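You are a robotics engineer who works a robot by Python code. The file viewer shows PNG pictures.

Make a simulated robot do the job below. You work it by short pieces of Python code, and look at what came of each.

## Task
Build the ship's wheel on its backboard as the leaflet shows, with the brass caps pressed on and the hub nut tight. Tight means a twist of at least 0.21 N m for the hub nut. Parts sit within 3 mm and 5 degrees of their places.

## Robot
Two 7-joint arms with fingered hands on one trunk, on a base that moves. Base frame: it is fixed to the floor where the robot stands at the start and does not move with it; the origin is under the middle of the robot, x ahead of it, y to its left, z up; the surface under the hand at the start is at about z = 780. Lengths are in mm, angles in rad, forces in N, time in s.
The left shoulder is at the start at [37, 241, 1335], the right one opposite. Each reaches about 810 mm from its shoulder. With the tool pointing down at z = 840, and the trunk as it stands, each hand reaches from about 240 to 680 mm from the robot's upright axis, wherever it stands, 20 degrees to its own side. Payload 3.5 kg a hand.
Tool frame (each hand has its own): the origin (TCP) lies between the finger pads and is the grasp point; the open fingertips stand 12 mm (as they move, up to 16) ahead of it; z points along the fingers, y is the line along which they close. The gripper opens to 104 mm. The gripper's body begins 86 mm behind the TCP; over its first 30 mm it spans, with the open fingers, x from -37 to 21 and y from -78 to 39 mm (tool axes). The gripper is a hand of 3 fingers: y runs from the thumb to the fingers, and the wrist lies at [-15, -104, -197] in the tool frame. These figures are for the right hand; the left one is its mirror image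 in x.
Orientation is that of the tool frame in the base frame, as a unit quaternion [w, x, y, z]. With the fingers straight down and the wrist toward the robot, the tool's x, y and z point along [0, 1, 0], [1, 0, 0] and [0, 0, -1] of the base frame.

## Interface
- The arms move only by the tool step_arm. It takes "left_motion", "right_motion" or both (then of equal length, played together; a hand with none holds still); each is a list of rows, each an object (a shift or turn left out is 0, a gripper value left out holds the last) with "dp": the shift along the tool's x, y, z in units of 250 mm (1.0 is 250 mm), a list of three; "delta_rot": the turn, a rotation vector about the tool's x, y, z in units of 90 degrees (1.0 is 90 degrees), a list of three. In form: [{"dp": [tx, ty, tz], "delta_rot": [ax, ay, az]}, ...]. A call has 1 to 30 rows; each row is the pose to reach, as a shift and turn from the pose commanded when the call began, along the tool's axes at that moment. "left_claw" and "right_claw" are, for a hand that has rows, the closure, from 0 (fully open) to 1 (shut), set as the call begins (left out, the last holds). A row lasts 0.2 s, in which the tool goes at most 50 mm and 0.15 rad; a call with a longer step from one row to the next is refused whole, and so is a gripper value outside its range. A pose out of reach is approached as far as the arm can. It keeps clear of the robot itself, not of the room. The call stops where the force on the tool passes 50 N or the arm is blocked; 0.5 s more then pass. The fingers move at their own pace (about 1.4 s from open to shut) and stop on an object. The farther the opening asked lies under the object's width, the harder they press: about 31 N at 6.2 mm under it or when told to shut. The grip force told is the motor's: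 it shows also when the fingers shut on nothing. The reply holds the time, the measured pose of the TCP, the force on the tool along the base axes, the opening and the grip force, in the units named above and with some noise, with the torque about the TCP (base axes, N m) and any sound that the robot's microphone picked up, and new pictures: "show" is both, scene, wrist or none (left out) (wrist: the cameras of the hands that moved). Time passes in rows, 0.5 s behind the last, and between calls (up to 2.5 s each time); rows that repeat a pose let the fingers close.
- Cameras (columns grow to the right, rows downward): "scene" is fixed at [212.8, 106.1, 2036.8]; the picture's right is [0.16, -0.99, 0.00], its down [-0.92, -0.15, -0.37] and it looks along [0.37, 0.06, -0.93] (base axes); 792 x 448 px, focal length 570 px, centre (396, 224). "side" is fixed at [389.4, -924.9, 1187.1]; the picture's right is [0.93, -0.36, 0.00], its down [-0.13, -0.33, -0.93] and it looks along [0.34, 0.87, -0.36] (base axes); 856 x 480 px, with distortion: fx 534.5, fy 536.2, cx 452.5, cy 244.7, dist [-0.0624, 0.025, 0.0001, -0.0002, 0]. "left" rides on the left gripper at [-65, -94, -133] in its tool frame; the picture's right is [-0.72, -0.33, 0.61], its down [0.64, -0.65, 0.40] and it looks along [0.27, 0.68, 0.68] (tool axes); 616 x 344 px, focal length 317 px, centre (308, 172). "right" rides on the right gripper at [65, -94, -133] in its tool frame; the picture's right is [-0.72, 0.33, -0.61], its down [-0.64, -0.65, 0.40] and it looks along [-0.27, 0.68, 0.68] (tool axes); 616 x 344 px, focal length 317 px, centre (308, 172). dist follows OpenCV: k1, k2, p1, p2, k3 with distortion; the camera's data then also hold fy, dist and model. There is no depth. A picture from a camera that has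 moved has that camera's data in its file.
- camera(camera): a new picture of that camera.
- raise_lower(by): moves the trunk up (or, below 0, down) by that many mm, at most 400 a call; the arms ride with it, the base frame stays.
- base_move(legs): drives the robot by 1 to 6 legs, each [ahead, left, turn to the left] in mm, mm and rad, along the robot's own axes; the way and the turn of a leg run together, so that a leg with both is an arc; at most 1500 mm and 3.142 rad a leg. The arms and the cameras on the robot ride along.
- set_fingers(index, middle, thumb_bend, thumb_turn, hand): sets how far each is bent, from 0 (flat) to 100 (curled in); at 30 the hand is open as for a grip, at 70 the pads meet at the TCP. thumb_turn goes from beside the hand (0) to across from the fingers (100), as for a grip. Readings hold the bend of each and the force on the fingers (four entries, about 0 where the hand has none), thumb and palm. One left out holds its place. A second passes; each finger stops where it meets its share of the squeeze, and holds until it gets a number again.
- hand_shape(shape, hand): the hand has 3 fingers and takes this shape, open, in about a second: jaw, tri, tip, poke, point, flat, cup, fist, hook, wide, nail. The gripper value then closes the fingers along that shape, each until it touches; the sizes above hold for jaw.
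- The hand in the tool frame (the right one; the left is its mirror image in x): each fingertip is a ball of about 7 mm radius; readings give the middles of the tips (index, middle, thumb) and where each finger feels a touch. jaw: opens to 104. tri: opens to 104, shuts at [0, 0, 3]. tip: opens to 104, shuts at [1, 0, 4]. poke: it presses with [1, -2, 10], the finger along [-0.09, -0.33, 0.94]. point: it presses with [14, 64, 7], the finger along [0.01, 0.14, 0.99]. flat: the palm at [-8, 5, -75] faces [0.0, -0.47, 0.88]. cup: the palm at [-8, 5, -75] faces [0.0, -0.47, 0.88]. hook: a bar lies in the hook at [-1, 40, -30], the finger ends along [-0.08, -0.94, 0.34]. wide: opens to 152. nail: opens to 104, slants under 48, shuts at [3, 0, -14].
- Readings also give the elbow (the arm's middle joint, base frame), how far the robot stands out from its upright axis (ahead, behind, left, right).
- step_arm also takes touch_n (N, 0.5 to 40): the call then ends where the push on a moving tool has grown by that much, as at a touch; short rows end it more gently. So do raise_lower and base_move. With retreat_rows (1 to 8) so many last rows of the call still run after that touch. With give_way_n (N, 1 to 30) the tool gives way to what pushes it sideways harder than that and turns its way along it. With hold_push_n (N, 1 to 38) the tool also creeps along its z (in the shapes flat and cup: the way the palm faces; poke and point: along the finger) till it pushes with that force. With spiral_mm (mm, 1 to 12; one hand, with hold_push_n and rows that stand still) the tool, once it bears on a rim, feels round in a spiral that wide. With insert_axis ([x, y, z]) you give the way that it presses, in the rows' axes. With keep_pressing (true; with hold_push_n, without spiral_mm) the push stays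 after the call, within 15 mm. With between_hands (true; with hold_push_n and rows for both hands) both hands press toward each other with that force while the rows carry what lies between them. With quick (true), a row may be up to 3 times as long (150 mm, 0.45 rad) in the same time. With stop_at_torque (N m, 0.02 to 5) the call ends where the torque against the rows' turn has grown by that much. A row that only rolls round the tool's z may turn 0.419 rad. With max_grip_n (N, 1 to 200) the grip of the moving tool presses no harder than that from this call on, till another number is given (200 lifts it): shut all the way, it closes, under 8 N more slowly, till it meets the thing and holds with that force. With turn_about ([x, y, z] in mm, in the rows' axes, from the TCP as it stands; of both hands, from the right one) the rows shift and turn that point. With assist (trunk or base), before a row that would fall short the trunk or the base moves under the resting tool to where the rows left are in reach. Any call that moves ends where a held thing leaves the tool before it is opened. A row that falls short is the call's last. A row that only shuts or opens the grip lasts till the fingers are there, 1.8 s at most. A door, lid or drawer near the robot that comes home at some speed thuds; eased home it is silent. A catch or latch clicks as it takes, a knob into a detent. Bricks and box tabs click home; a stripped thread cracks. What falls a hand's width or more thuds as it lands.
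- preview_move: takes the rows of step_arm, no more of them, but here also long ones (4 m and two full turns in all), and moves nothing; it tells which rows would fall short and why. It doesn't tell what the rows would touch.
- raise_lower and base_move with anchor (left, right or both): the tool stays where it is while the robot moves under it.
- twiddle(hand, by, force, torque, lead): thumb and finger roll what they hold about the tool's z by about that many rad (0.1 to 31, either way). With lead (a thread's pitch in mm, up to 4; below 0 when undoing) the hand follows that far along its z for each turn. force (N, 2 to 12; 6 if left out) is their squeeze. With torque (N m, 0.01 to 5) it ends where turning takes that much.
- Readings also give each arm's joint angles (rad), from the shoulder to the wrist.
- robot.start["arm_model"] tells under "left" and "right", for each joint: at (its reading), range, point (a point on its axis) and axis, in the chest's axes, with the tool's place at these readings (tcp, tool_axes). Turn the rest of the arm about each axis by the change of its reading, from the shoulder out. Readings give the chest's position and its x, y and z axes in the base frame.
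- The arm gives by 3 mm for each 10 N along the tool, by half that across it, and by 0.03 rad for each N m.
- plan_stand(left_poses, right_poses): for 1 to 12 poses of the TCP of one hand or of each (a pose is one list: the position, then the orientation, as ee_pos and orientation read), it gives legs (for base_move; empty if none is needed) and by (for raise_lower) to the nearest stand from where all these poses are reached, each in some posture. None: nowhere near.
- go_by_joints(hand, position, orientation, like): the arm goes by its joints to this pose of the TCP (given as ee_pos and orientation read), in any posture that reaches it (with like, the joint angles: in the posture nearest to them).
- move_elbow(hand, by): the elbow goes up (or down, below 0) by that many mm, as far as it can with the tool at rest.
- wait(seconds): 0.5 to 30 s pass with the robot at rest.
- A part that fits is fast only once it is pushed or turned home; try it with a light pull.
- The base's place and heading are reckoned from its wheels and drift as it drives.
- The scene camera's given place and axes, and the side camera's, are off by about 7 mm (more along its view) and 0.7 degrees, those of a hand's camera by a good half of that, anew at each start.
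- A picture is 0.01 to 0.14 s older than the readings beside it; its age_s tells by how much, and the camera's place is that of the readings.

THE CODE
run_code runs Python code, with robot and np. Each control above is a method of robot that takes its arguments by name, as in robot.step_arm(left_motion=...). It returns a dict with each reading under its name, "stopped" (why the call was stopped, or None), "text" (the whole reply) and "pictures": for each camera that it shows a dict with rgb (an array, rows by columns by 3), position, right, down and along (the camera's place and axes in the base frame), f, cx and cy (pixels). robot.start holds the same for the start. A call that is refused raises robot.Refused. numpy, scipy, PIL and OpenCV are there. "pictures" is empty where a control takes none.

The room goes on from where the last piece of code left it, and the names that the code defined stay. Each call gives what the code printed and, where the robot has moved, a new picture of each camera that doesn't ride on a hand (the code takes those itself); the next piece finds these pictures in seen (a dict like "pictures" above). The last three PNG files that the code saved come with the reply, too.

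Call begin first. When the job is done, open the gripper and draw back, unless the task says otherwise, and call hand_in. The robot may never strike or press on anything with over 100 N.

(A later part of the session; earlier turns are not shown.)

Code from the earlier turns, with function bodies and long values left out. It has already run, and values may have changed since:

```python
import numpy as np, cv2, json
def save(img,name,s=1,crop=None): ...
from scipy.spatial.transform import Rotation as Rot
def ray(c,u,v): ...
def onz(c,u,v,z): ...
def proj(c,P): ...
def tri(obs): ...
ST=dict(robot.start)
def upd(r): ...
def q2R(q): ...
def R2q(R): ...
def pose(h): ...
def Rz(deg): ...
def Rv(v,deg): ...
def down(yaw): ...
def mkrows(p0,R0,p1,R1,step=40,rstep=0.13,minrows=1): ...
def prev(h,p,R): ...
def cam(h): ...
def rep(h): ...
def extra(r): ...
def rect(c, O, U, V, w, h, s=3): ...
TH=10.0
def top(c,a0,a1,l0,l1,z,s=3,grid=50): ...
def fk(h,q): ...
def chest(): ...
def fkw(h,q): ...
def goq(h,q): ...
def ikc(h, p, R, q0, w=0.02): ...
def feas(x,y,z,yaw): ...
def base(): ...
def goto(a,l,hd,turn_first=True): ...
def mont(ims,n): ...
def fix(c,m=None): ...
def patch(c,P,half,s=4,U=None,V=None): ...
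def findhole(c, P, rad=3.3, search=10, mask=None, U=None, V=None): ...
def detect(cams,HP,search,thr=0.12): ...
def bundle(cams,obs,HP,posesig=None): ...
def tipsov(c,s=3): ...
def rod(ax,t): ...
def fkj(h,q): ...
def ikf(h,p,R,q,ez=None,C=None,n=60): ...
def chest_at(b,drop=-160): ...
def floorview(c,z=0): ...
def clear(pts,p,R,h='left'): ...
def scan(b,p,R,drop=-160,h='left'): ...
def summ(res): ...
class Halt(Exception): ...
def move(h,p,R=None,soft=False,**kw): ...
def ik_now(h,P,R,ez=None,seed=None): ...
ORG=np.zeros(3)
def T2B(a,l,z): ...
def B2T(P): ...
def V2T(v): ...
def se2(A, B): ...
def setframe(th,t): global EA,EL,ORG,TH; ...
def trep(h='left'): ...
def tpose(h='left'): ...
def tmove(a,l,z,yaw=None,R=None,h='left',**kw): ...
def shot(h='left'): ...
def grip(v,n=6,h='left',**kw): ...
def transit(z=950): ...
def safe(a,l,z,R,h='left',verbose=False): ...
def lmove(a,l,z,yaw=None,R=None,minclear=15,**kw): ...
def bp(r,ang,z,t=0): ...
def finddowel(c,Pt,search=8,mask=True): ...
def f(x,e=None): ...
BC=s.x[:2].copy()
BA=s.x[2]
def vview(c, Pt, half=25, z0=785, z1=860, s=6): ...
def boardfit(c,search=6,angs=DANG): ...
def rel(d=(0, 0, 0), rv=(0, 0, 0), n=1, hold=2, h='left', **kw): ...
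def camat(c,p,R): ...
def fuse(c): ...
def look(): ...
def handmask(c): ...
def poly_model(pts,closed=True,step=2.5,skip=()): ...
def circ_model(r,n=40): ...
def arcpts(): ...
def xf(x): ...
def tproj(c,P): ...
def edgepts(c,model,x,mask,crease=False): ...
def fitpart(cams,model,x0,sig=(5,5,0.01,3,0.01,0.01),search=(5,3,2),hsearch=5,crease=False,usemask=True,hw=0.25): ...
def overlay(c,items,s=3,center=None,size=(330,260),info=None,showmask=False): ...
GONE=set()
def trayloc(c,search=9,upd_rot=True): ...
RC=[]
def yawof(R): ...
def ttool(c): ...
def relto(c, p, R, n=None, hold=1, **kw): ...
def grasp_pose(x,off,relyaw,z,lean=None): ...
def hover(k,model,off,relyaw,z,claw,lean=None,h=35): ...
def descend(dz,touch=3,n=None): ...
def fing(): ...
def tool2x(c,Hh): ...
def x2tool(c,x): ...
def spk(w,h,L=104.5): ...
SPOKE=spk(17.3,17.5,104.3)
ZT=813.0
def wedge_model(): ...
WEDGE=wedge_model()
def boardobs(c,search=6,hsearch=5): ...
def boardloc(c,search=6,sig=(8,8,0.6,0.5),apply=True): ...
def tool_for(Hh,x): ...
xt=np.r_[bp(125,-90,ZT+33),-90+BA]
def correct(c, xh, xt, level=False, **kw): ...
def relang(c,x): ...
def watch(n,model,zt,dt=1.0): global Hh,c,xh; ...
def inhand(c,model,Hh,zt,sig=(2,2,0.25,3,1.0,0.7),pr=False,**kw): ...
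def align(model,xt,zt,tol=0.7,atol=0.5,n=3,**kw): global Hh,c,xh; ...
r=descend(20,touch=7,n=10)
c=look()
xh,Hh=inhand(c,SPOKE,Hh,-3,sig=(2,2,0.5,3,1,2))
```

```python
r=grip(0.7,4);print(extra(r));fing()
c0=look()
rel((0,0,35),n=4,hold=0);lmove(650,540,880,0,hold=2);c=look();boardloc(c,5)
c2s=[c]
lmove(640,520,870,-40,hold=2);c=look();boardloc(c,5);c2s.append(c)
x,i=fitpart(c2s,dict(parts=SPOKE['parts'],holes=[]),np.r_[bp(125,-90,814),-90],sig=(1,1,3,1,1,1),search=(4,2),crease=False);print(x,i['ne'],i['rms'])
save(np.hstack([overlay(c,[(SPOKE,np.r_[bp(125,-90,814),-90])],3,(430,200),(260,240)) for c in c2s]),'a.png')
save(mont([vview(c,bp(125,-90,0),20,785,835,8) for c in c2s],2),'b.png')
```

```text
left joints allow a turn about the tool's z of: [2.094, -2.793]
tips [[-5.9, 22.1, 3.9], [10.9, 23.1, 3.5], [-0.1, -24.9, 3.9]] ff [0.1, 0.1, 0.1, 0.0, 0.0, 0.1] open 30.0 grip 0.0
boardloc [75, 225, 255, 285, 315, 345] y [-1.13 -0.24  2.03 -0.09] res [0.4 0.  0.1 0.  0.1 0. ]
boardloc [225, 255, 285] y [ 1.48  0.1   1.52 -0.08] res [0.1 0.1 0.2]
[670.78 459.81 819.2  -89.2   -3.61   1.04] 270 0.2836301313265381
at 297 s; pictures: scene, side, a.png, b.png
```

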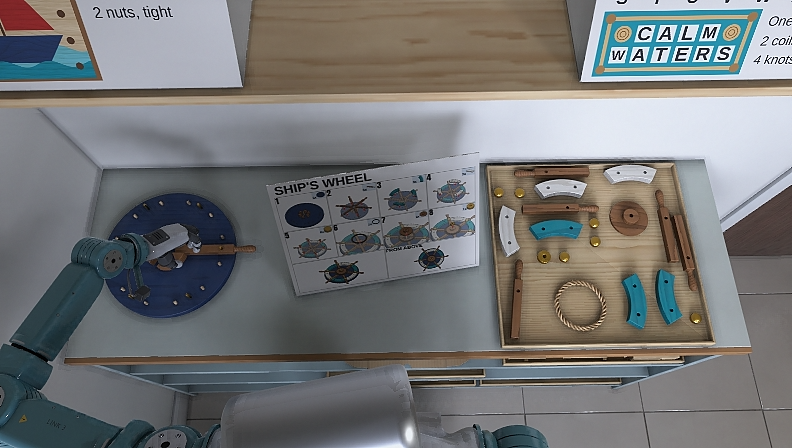

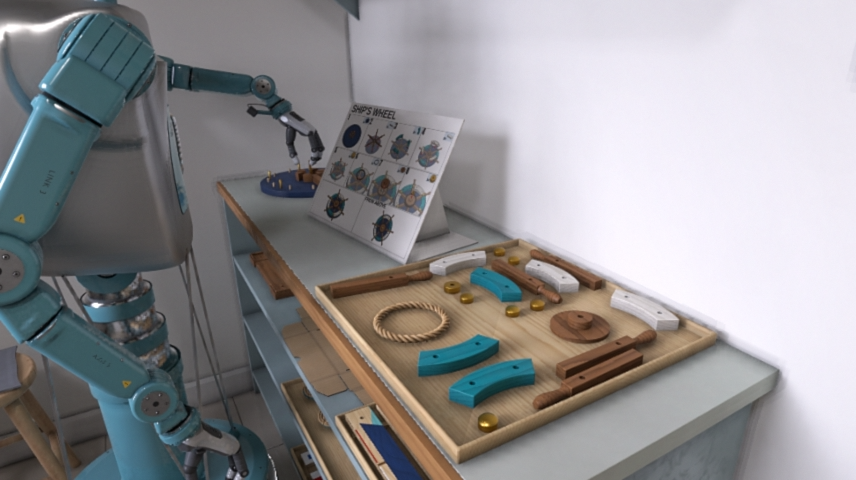

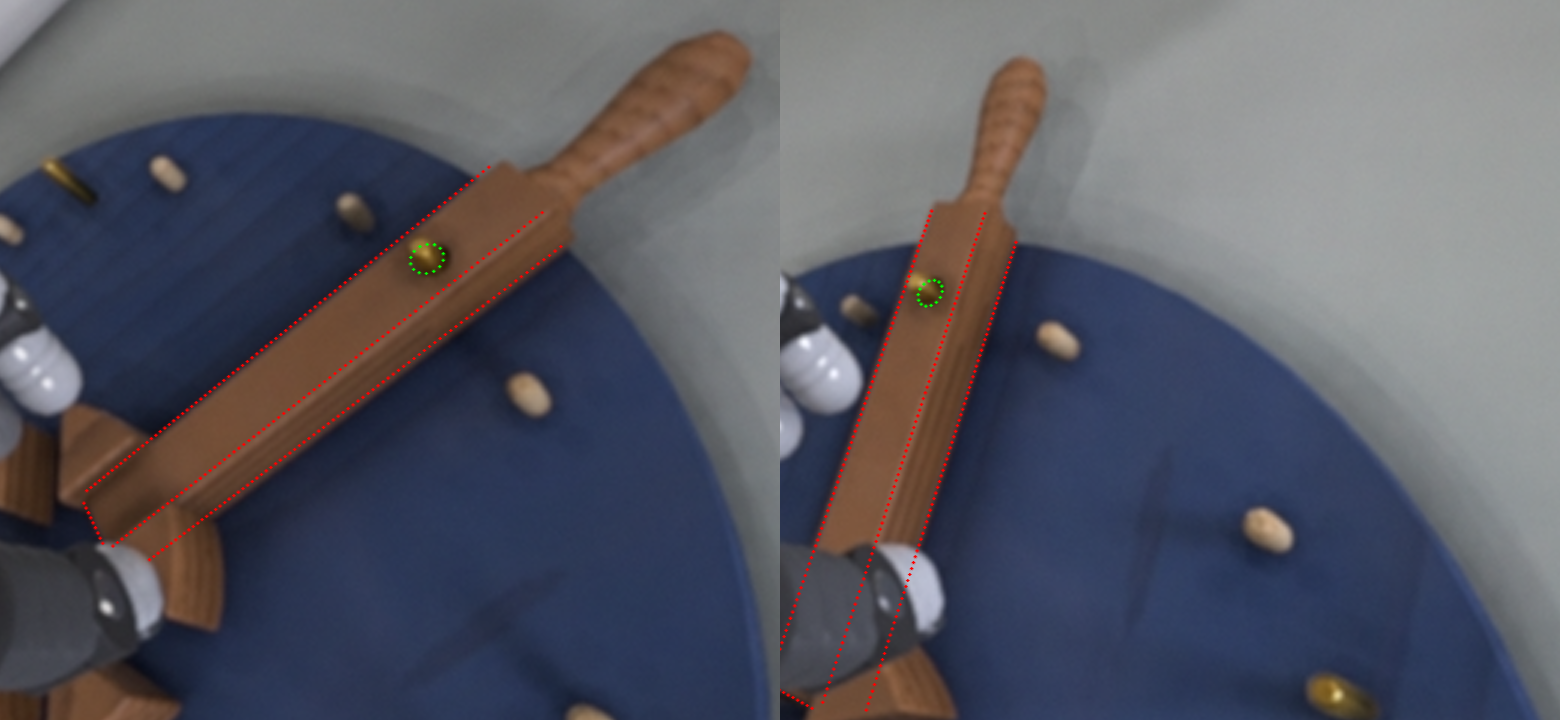

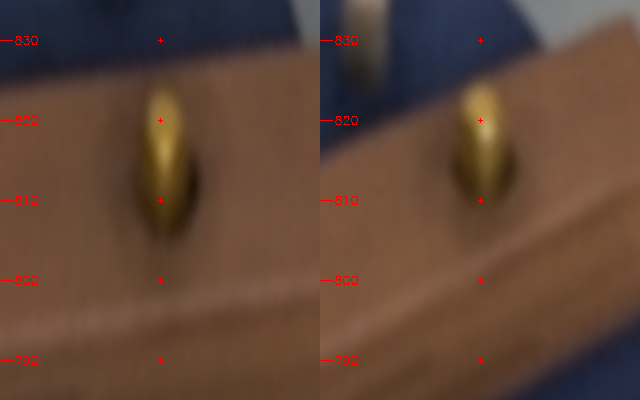

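```python
ZD=803.4;ZB=797.4;ZT=815.4;ZW=822.8
def claw(o): return float(np.clip(1-o/104,0,1))
def up(z=900):
    p,R=tpose()
    if p[2]<z-3: tmove(p[0],p[1],z)
def to_tray(l=-620,a=122,hd=0):
    up();transit();goto(a,l,hd)
def to_board(hd=0,a=128,l=140):
    up();transit();goto(a,l,hd,turn_first=False)
def pick(k,model,off,relyaw,z=800.5,opening=28,lean=None,force=14,touch=3):
    global Hh,c,xh,ZTOOL
    c,x,p,R=hover(k,model,off,relyaw,z,claw(opening),lean)
    r=descend(35,touch=touch);c0=look()
    if r['stopped']:
        save(overlay(c0,[(model,x)],3,(360,200),(330,260)),'a.png');raise Halt('touch on the way down')
    r=grip(1.0,7,max_grip_n=force);fing();c1=look()
    xg,i=fitpart(c1,model,x[:4],sig=(3,3,0.3,3,1,0.7),search=(9,5,3,2));print('gripped',xg,i['ne'],round(i['rms'],2));Hh=x2tool(c1,xg)
    ZTOOL=Hh[0][2];GONE.add(k)
    rel((0,0,24),n=6,hold=0);r=rel((0,0,50),n=2,hold=2);c=look();xh,Hh=inhand(c,model,Hh,ZTOOL);fing();print('rel',relang(c,xh))
    save(np.hstack([overlay(c0,[(model,x)],2,(360,200),(330,290)),overlay(c,[(model,xh)],2,(360,200),(330,290))]),'a.png')
to_tray(-600)
lmove(730,-290,880,0,hold=2);c=look();trayloc(c)
pick('S2',SPOKE,(-27,1),90,801.5,opening=21)
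```

```text
base [ 123.92 -589.87    0.36] None 
trayloc ['T1a', 'T1b', 'W1a', 'W1b', 'S2', 'S1', 'W2a'] shift [-3.38  1.44] dth 0.14 res 0.26
fit S2 [ 768.45 -340.99  804.15  -90.04] d [-0.79 -0.74  0.   -0.34] 114 1 0.21
TOUCH
p [ 771.74 -314.    806.  ] yaw -0.0 z [ 0.  0. -1.] F [-1.1  -1.02  1.1 ] T [ 0.03 -0.07  0.03] open 20.8 grip 0.0 elb [ 419. -176. 1049.]
Traceback (most recent call last):
  File "code45", line 24, in <module>
    pick('S2',SPOKE,(-27,1),90,801.5,opening=21)
    ~~~~^^^^^^^^^^^^^^^^^^^^^^^^^^^^^^^^^^^^^^^^
  File "code45", line 16, in pick
    save(overlay(c0,[(model,x)],3,(360,200),(330,260)),'a.png');raise Halt('touch on the way down')
                                                                ^^^^^^^^^^^^^^^^^^^^^^^^^^^^^^^^^^^
Halt: touch on the way down
at 310 s; pictures: scene, side, a.png
```

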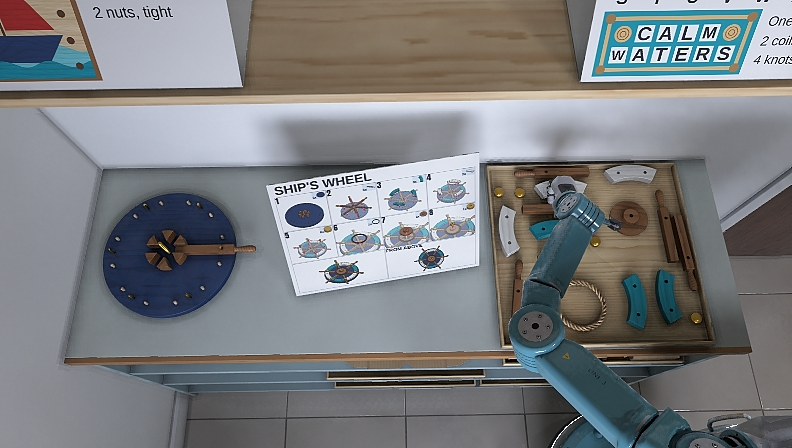

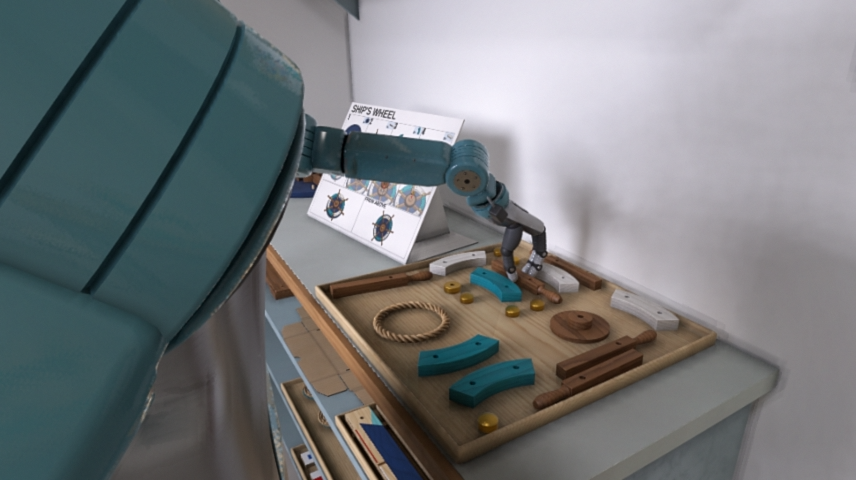

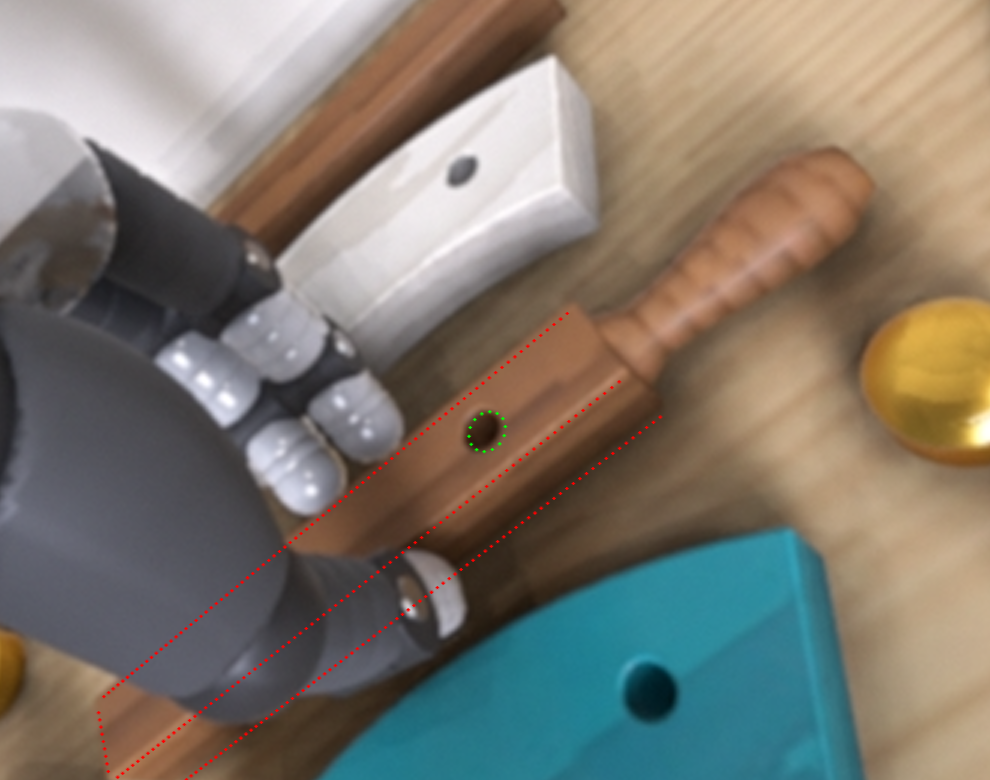

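```python
fing()
def close_lift(k,model,x,force=14,lift=74):
    global Hh,c,xh,ZTOOL
    c0=look()
    r=grip(1.0,7,max_grip_n=force);fing();c1=look()
    xg,i=fitpart(c1,model,x[:4],sig=(3,3,0.3,3,1,0.7),search=(9,5,3,2));print('gripped',xg,i['ne'],round(i['rms'],2));Hh=x2tool(c1,xg)
    ZTOOL=Hh[0][2];GONE.add(k)
    rel((0,0,24),n=6,hold=0);r=rel((0,0,lift-24),n=2,hold=2);c=look();xh,Hh=inhand(c,model,Hh,ZTOOL);fing();print('rel',relang(c,xh))
    save(np.hstack([overlay(c0,[(model,x)],2,(360,200),(330,290)),overlay(c,[(model,xh)],2,(360,200),(330,290))]),'a.png')
def pick(k,model,off,relyaw,z=800.5,opening=28,lean=None,force=14,touch=3):
    global xp
    c,xp,p,R=hover(k,model,off,relyaw,z,claw(opening),lean)
    r=descend(35,touch=touch)
    if r['stopped']:
        fing();print(ST.get('left_touch'));c0=look();save(overlay(c0,[(model,xp)],3,(360,200),(330,260)),'a.png');raise Halt('touch on the way down')
    close_lift(k,model,xp,force)
rel((-3,0,1),n=2);r=descend(5.5,touch=3);trep()
close_lift('S2',SPOKE,np.array([768.45,-341,803.8,-90]))
```

```text
tips [[-5.6, 17.9, 4.7], [11.1, 17.3, 3.9], [0.1, -19.4, 2.8]] ff [0.0, 1.4, 0.1, 0.1, 0.1, 0.1] open 20.8 grip 0.0
p [ 767.79 -313.39  800.9 ] yaw 0.0 z [ 0.  0. -1.] F [-1.82  0.63  0.  ] T [0.   0.01 0.  ] open 21.2 grip 0.1 elb [ 415. -176. 1042.]
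tips [[-4.5, 14.6, 4.5], [11.8, 14.1, 4.5], [-0.7, -13.9, 3.2]] ff [9.1, 4.8, 0.0, 0.0, 13.8, 0.0] open 11.0 grip 14.0
gripped [ 767.28 -339.21  803.9   -88.06    0.81    0.01] 70 0.18
inhand [ 765.07 -340.22  878.51  -88.38    3.13    0.39] ne 71 nh 1 rms 0.23
tips [[-4.5, 14.6, 4.5], [11.8, 14.1, 4.5], [-0.7, -13.9, 3.2]] ff [8.9, 4.8, 0.1, 0.1, 13.8, 0.0] open 10.9 grip 14.4
rel [-25.84  -1.04  -3.41 -88.4    3.     0.48]
at 316 s; pictures: scene, side, a.png
```

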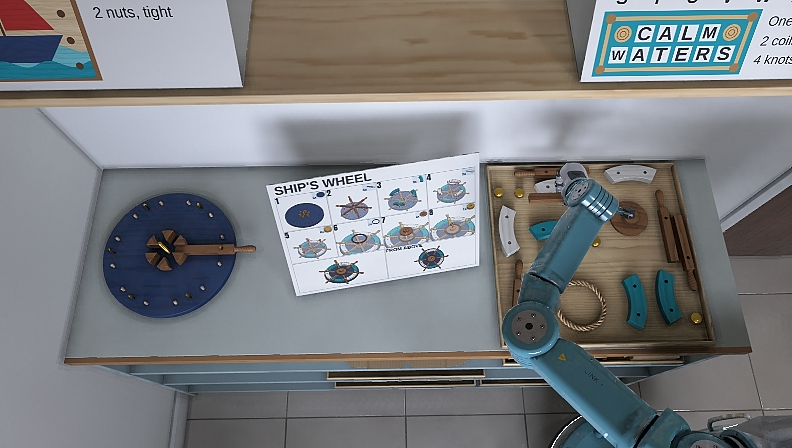

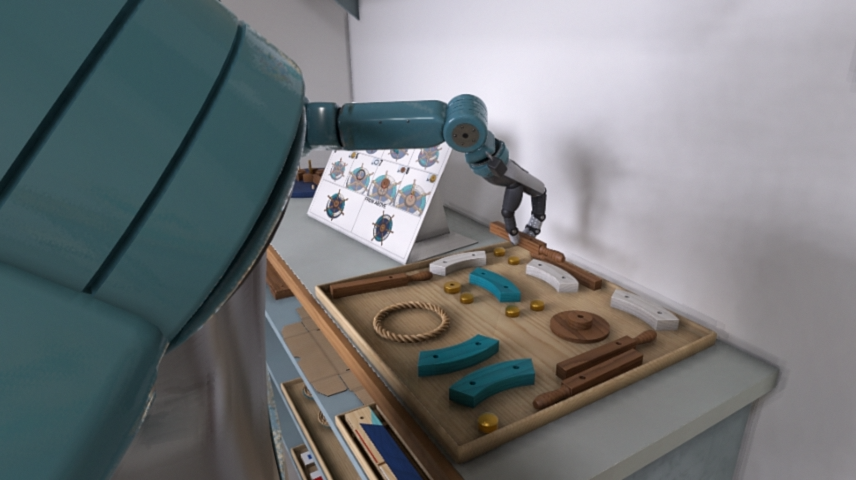

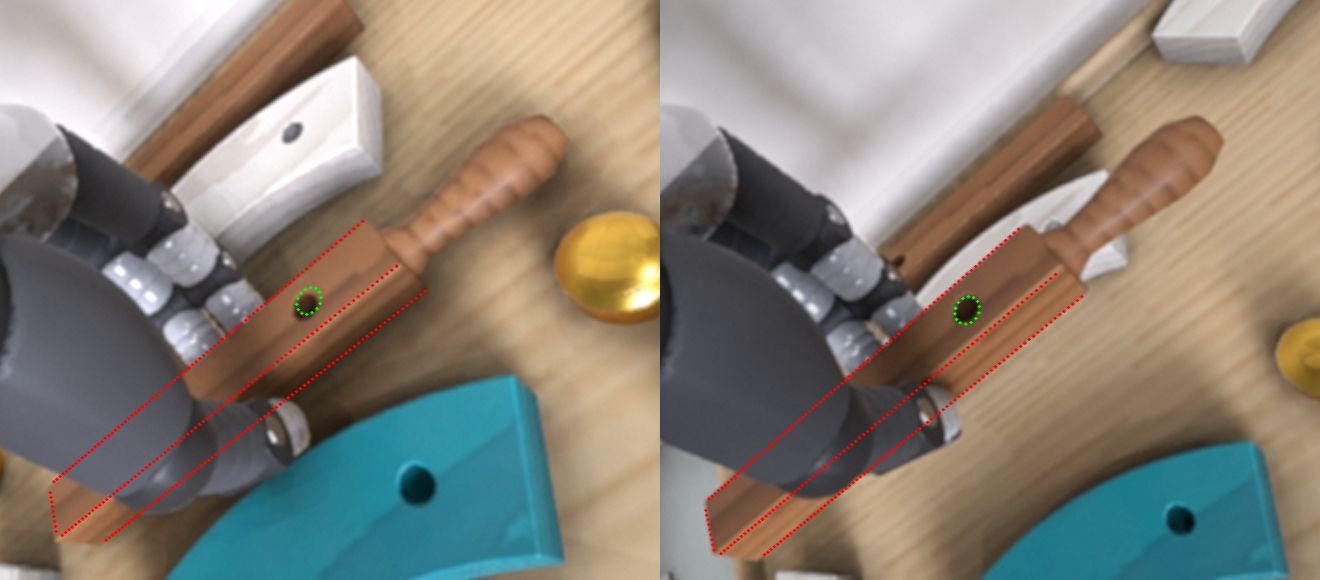

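```python
def view_board(yaw=10,p=(640,600,900)):
    lmove(*p,yaw,hold=2);c=look();y=boardloc(c,10)
    if y is not None and np.abs(y[:2]).max()>2.5: c=look();boardloc(c,4)
    return c
def level(c,xh):
    x=xh.copy();x[4]=0;x[5]=0;return x2tool(c,x)
def go_over(xt,H,zsafe=895):
    p,R=tool_for(H,xt);p0,R0=tpose()
    lmove(p[0],p[1],max(zsafe,p[2]),R=R);lmove(*p,R=R,step=15,hold=1)
def seat(model,zgoal,touch=7,show=None):
    global c,xh,Hh
    r=descend(xh[2]-zgoal+2.5,touch=touch,n=16);c=look();p,R=ttool(c);ztop=(p+R@np.array([Hh[0][0],Hh[0][1],ZTOOL]))[2]
    print('part top at %.1f (goal %.1f)'%(ztop,zgoal),'stopped' if r['stopped'] else 'no stop');fing()
    return ztop
def place_spoke(th,extra_items=()):
    global c,xh,Hh,xt
    xh,Hh=inhand(c,SPOKE,Hh,ZTOOL)
    xt=np.r_[bp(125,th,ZT+33),th+BA];go_over(xt,level(c,xh))
    e=align(SPOKE,xt,ZTOOL);im0=overlay(c,[(SPOKE,xh),(WEDGE,np.r_[BC,ZW,BA])],2,(380,200),(400,290))
    if np.linalg.norm(e[:2])>1.5 or abs(e[3])>1: save(im0,'a.png');raise Halt('not aligned')
    zt=seat(SPOKE,ZT)
    save(np.hstack([im0,overlay(c,[(SPOKE,np.r_[xt[:2],zt,xt[3]]),(WEDGE,np.r_[BC,ZW,BA])],2,(380,200),(400,290))]),'a.png')
    return zt
to_board();view_board();c=look()
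zt=place_spoke(-30)
```

```text
base [116.64 154.07   0.73] None 
boardloc [15, 105, 225, 255, 285, 315, 345] y [-1.8   3.19 -0.62  0.17] res [0.1 0.1 0.1 0.1 0.1 0.2 0.1]
boardloc [15, 105, 225, 255, 285, 315, 345] y [-0.    0.01 -0.62  0.  ] res [0.2 0.1 0.1 0.1 0.1 0.3 0.1]
inhand [646.03 571.1  903.96 -80.44  -0.02  -1.04] ne 66 nh 1 rms 0.58
boardloc [315] y [-0.7  -1.91 -0.   -0.02] res [0.]
inhand [783.66 526.5  847.71 -27.55  -0.57  -0.44] ne 70 nh 1 rms 0.38
corr [-1.34 -1.29  0.69 -2.46]
boardloc [315] y [-0.35  0.65  0.    0.  ] res [0.]
inhand [782.24 525.61 848.64 -29.98  -0.71  -0.39] ne 69 nh 1 rms 0.38
aligned [-0.07  0.4   0.24  0.04]
TOUCH
p [760.96 539.65 827.4 ] yaw 57.5 z [ 0.  0. -1.] F [ 0.7  -0.63  1.9 ] T [ 0.    0.07 -0.05] open 12.4 grip 14.2 elb [ 431.  548. 1056.]
part top at 831.4 (goal 815.4) stopped
tips [[-6.7, 13.1, 3.8], [10.7, 12.6, 3.3], [0.2, -14.5, 2.7]] ff [8.8, 5.2, 0.1, 0.1, 15.1, 0.1] open 12.4 grip 14.2
at 331 s; pictures: scene, side, a.png
```

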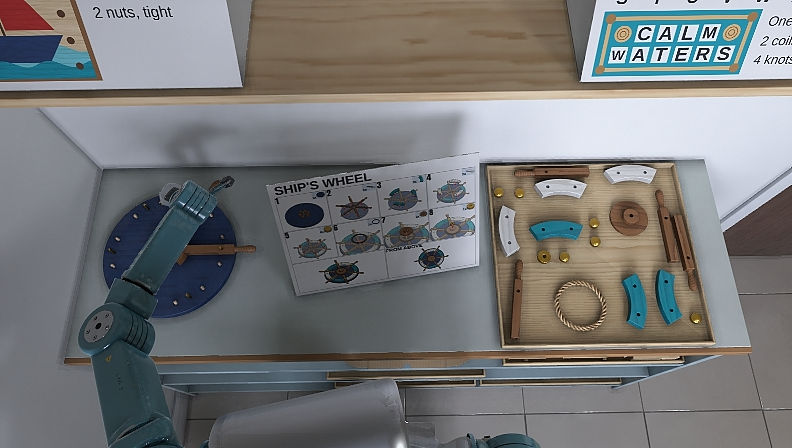

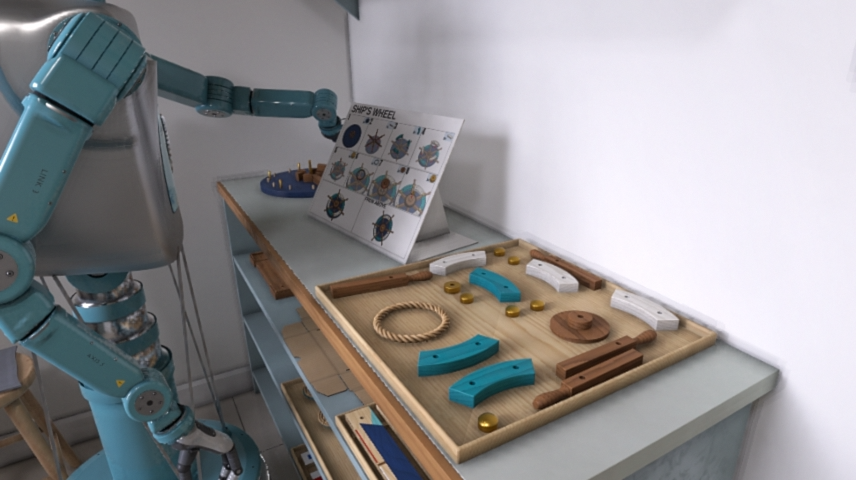

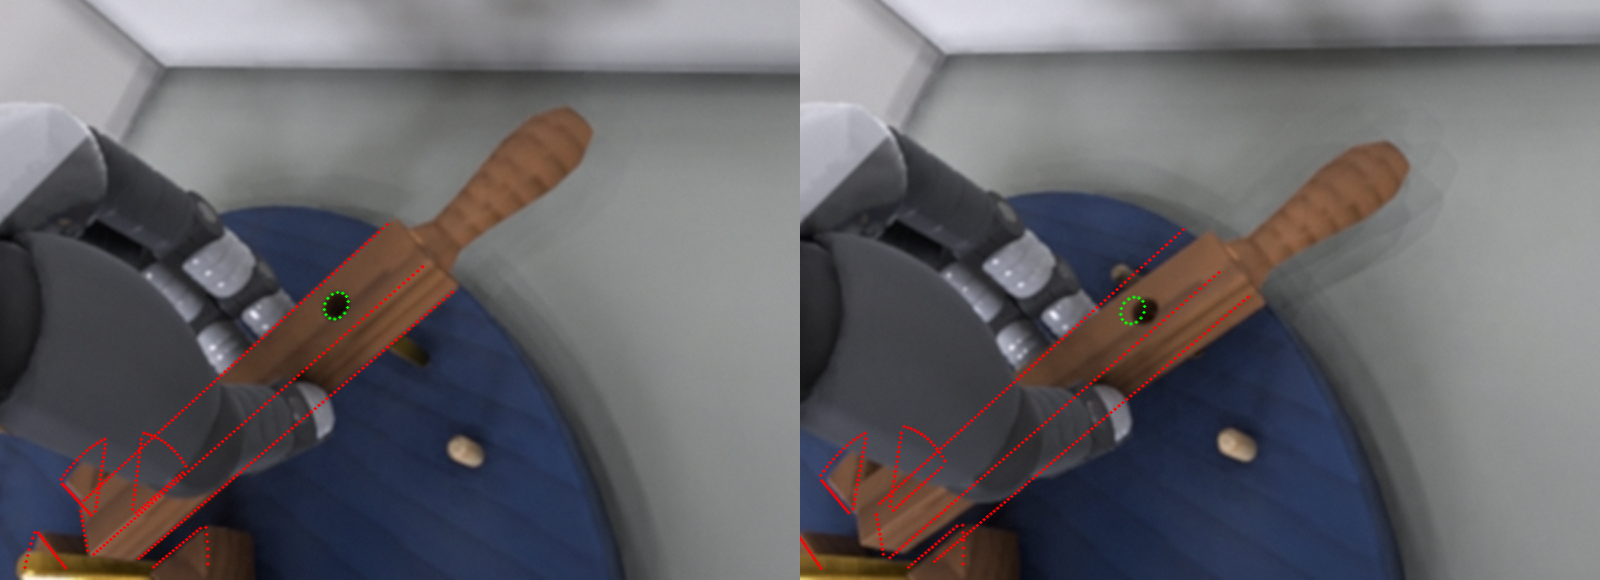

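```python
c=look();boardloc(c,4)
x,i=fitpart(c,SPOKE,np.r_[xt[:2],829,xt[3],0,5],sig=(0.7,0.7,3,3,1.5,5),search=(9,5,3,2));print(x,i['ne'],i['rms'],i['hres'])
o,R=xf(x);e=o+R@[-90,0,-18];print('inner end bottom',e,'lateral',(Rz(-xt[3])@(e-np.r_[BC,0])))
save(overlay(c,[(SPOKE,x),(WEDGE,np.r_[BC,ZW,BA])],5,(270,280),(200,130)),'a.png');save(c,'b.png',5,(170,214,370,344))
```

```text
boardloc [315] y [-0.04 -0.73 -0.   -0.  ] res [0.]
[783.14 521.55 832.31 -32.76   1.36   5.65] 69 0.41720682950337395 [-0.3  -0.32]
inner end bottom [706.5  571.25 823.27] lateral [ 36.33   1.93 823.27]
at 331 s; pictures: a.png, b.png
```

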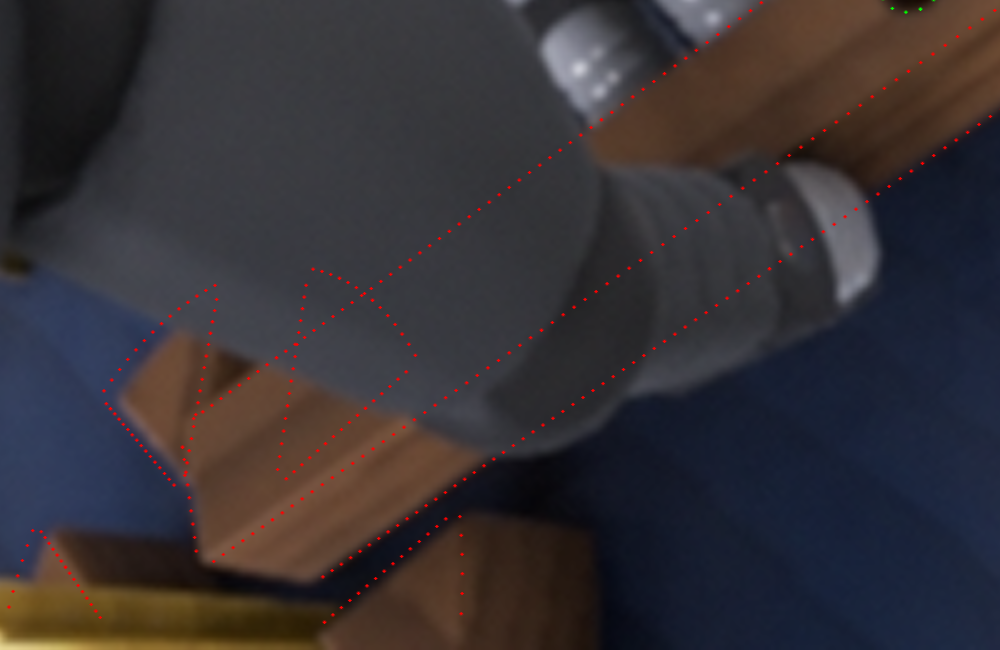

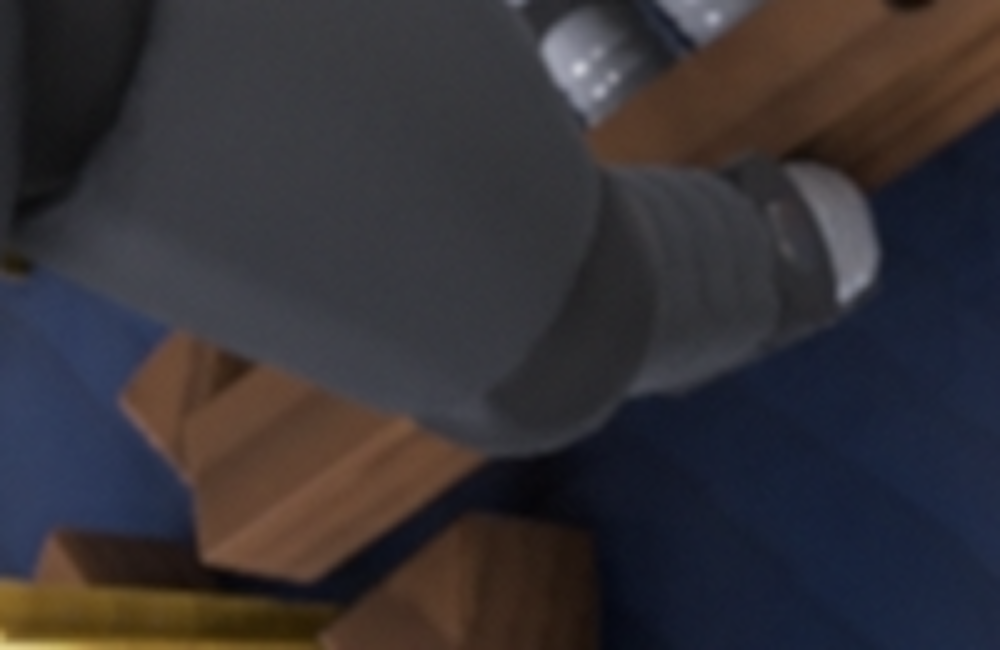

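```python
def swing(P,rv,d=(0,0,0),n=2,hold=1,**kw):
    # turn by rv (deg, table axes) about table point P
    p,R=tpose();Q=Rot.from_rotvec(np.radians(rv)).as_matrix();sh=(Q-np.eye(3))@(p-np.array(P))+np.array(d)
    return rel(sh,rv,n=n,hold=hold,**kw)
pin=bp(125,-30,820);ims=[]
for k in range(3):
    r=swing(pin,(0,0,0.9),hold=3);print(V2T(r['left_mean force']),V2T(r['left_torque']));c=look();ims.append(c['rgb'][200:344,170:400])
save(mont(ims,3),'a.png',2.3)
```

```text
[ 3.48 -1.04  1.78] [ 0.04  0.   -0.05]
[ 3.1  -1.27  1.74] [ 0.03 -0.01 -0.06]
[ 1.25 -0.94 -0.79] [-0.03 -0.   -0.01]
at 334 s; pictures: scene, side, a.png
```

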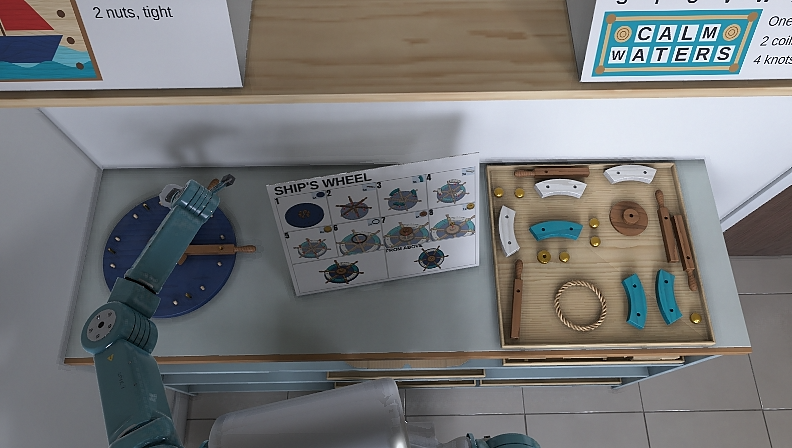

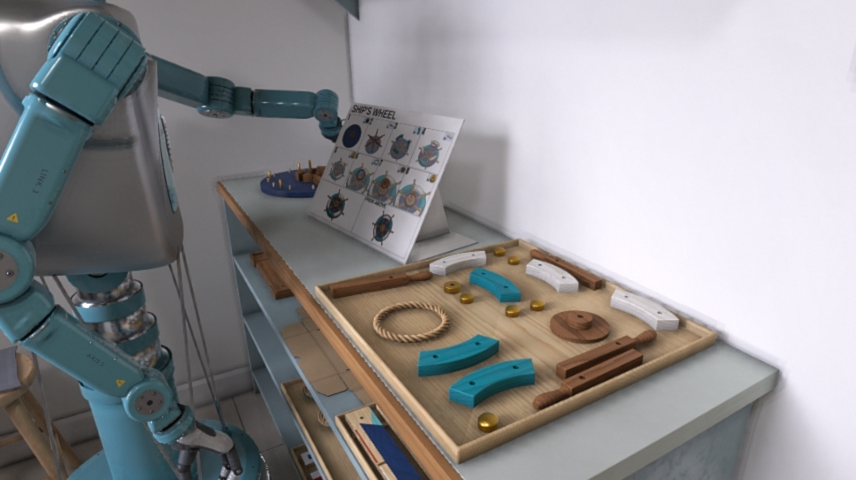

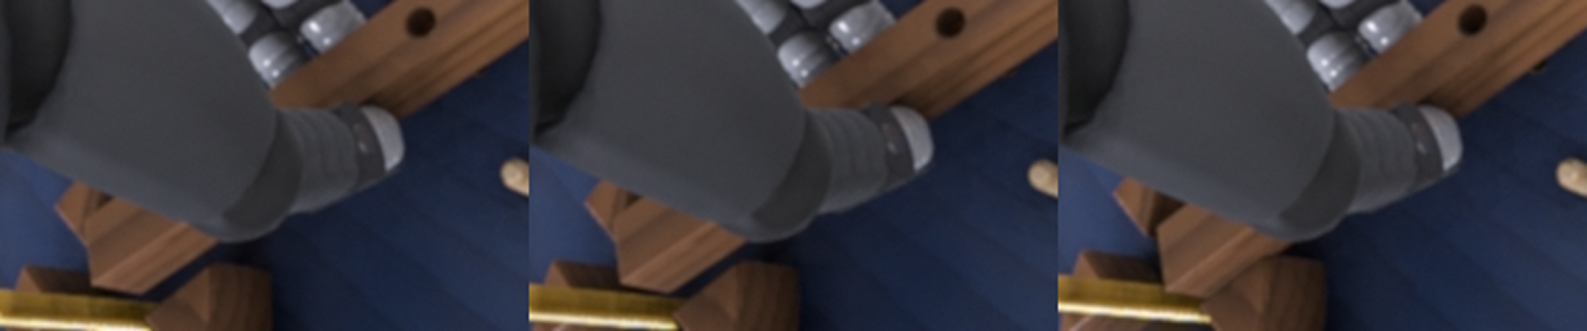

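```python
c=look();x,i=fitpart(c,SPOKE,np.r_[xt[:2],831,xt[3],0,2],sig=(1,1,1,1,1.5,4),search=(6,3,2));print(x,i['ne'],i['rms'])
ax=Rz(xt[3])@[0,1,0]
swing(pin,-ax*min(x[5],3)*0.8,d=(0.5,-0.3,0));r=descend(18,touch=7,n=9);trep()
def release(o=28,lift=35):
    grip(claw(o),4);rel((0,0,lift*0.5),n=4,hold=0);rel((0,0,lift*0.5),n=1,hold=0)
c=look();im0=overlay(c,[(SPOKE,np.r_[xt[:2],ZT,xt[3]])],2,(380,200),(400,290))
if tpose()[0][2]<816:
    release();up(885);lmove(690,590,885,20,hold=2);c=look();boardloc(c,5)
    SP=[(SPOKE,np.r_[bp(125,t,ZT),t+BA]) for t in(-90,-30)]
    save(np.hstack([im0,overlay(c,SP,2,(420,170),(400,290))]),'a.png')
else: save(im0,'a.png')
```

```text
[782.74 523.42 833.46 -31.15   0.71   1.9 ] 65 0.30230711481794464
p [761.54 539.98 811.5 ] yaw 60.3 z [ 0.03 -0.01 -1.  ] F [-0.66 -0.29  4.7 ] T [-0.02 -0.04  0.  ] open 11.8 grip 14.3 elb [ 429.  543. 1048.]
boardloc [15, 285, 315, 345] y [-0.29  0.32 -0.18  0.09] res [0.2 0.2 0.3 0.2]
at 344 s; pictures: scene, side, a.png
```

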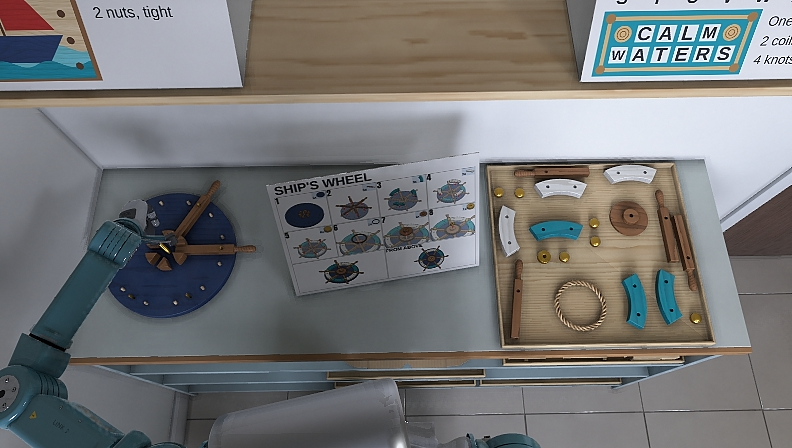

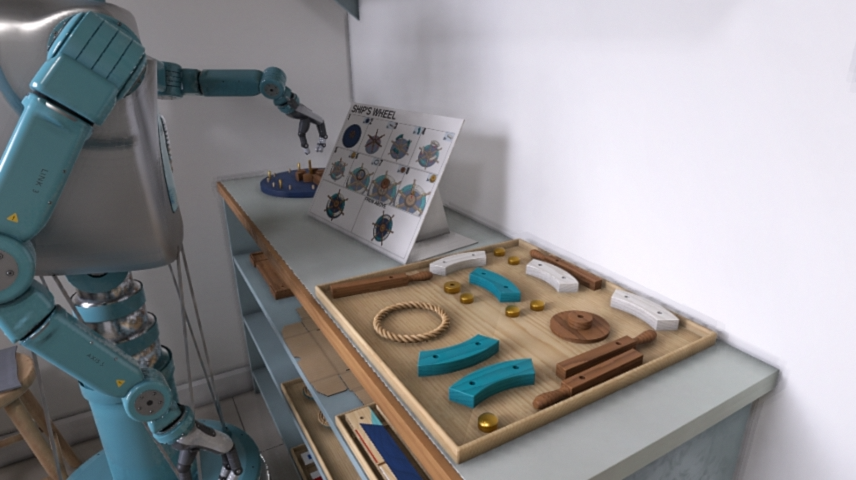

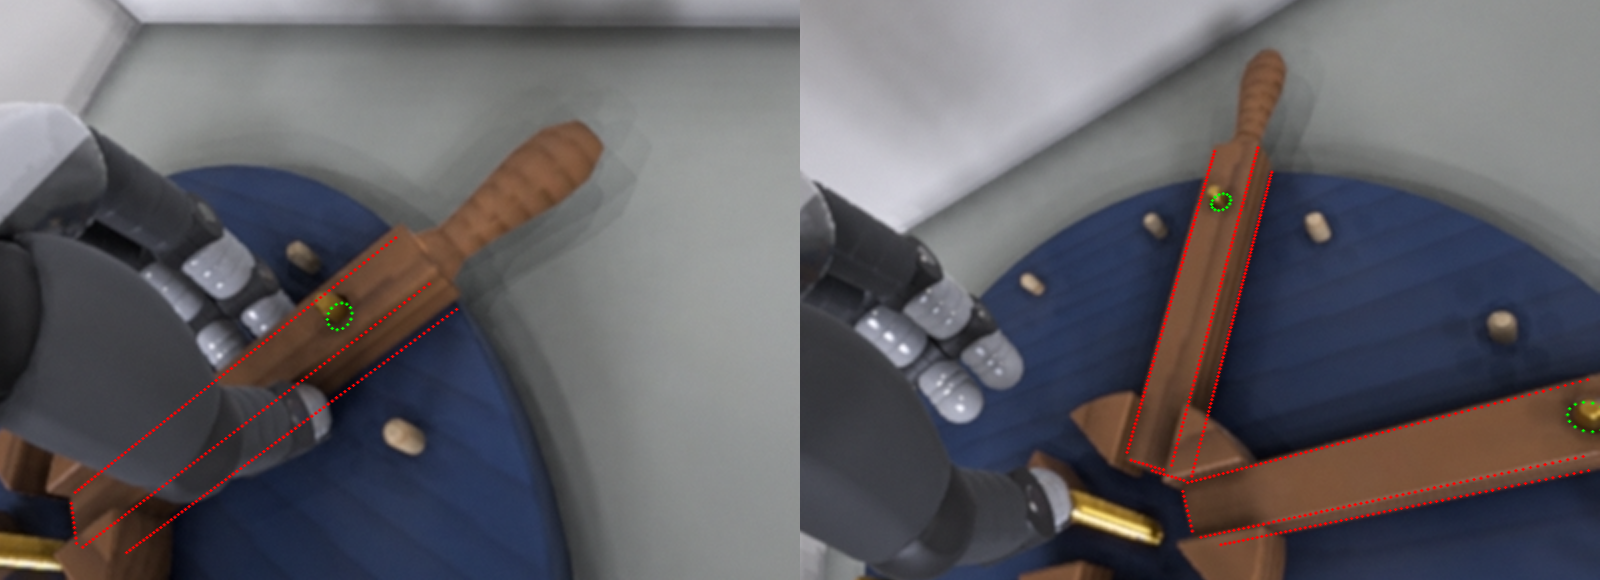

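```python
FR=(TH,ORG.copy());setframe(10,[0,0])
save(mont([top(RC[j],780,900,-640,-540,z,4,10) for z in(797,803) for j in(4,5,6,7)],4),'a.png')
save(np.hstack([top(RC[5],540,820,-640,-520,803.5,4,20),top(RC[6],540,820,-640,-520,803.5,4,20),top(RC[9],420,700,-260,-140,803.5,4,20)]),'b.png')
save(top(RC[2],780,910,-460,-180,804,5,20),'c.png')
setframe(*FR)
```

```text
at 344 s; pictures: a.png, b.png, c.png
```

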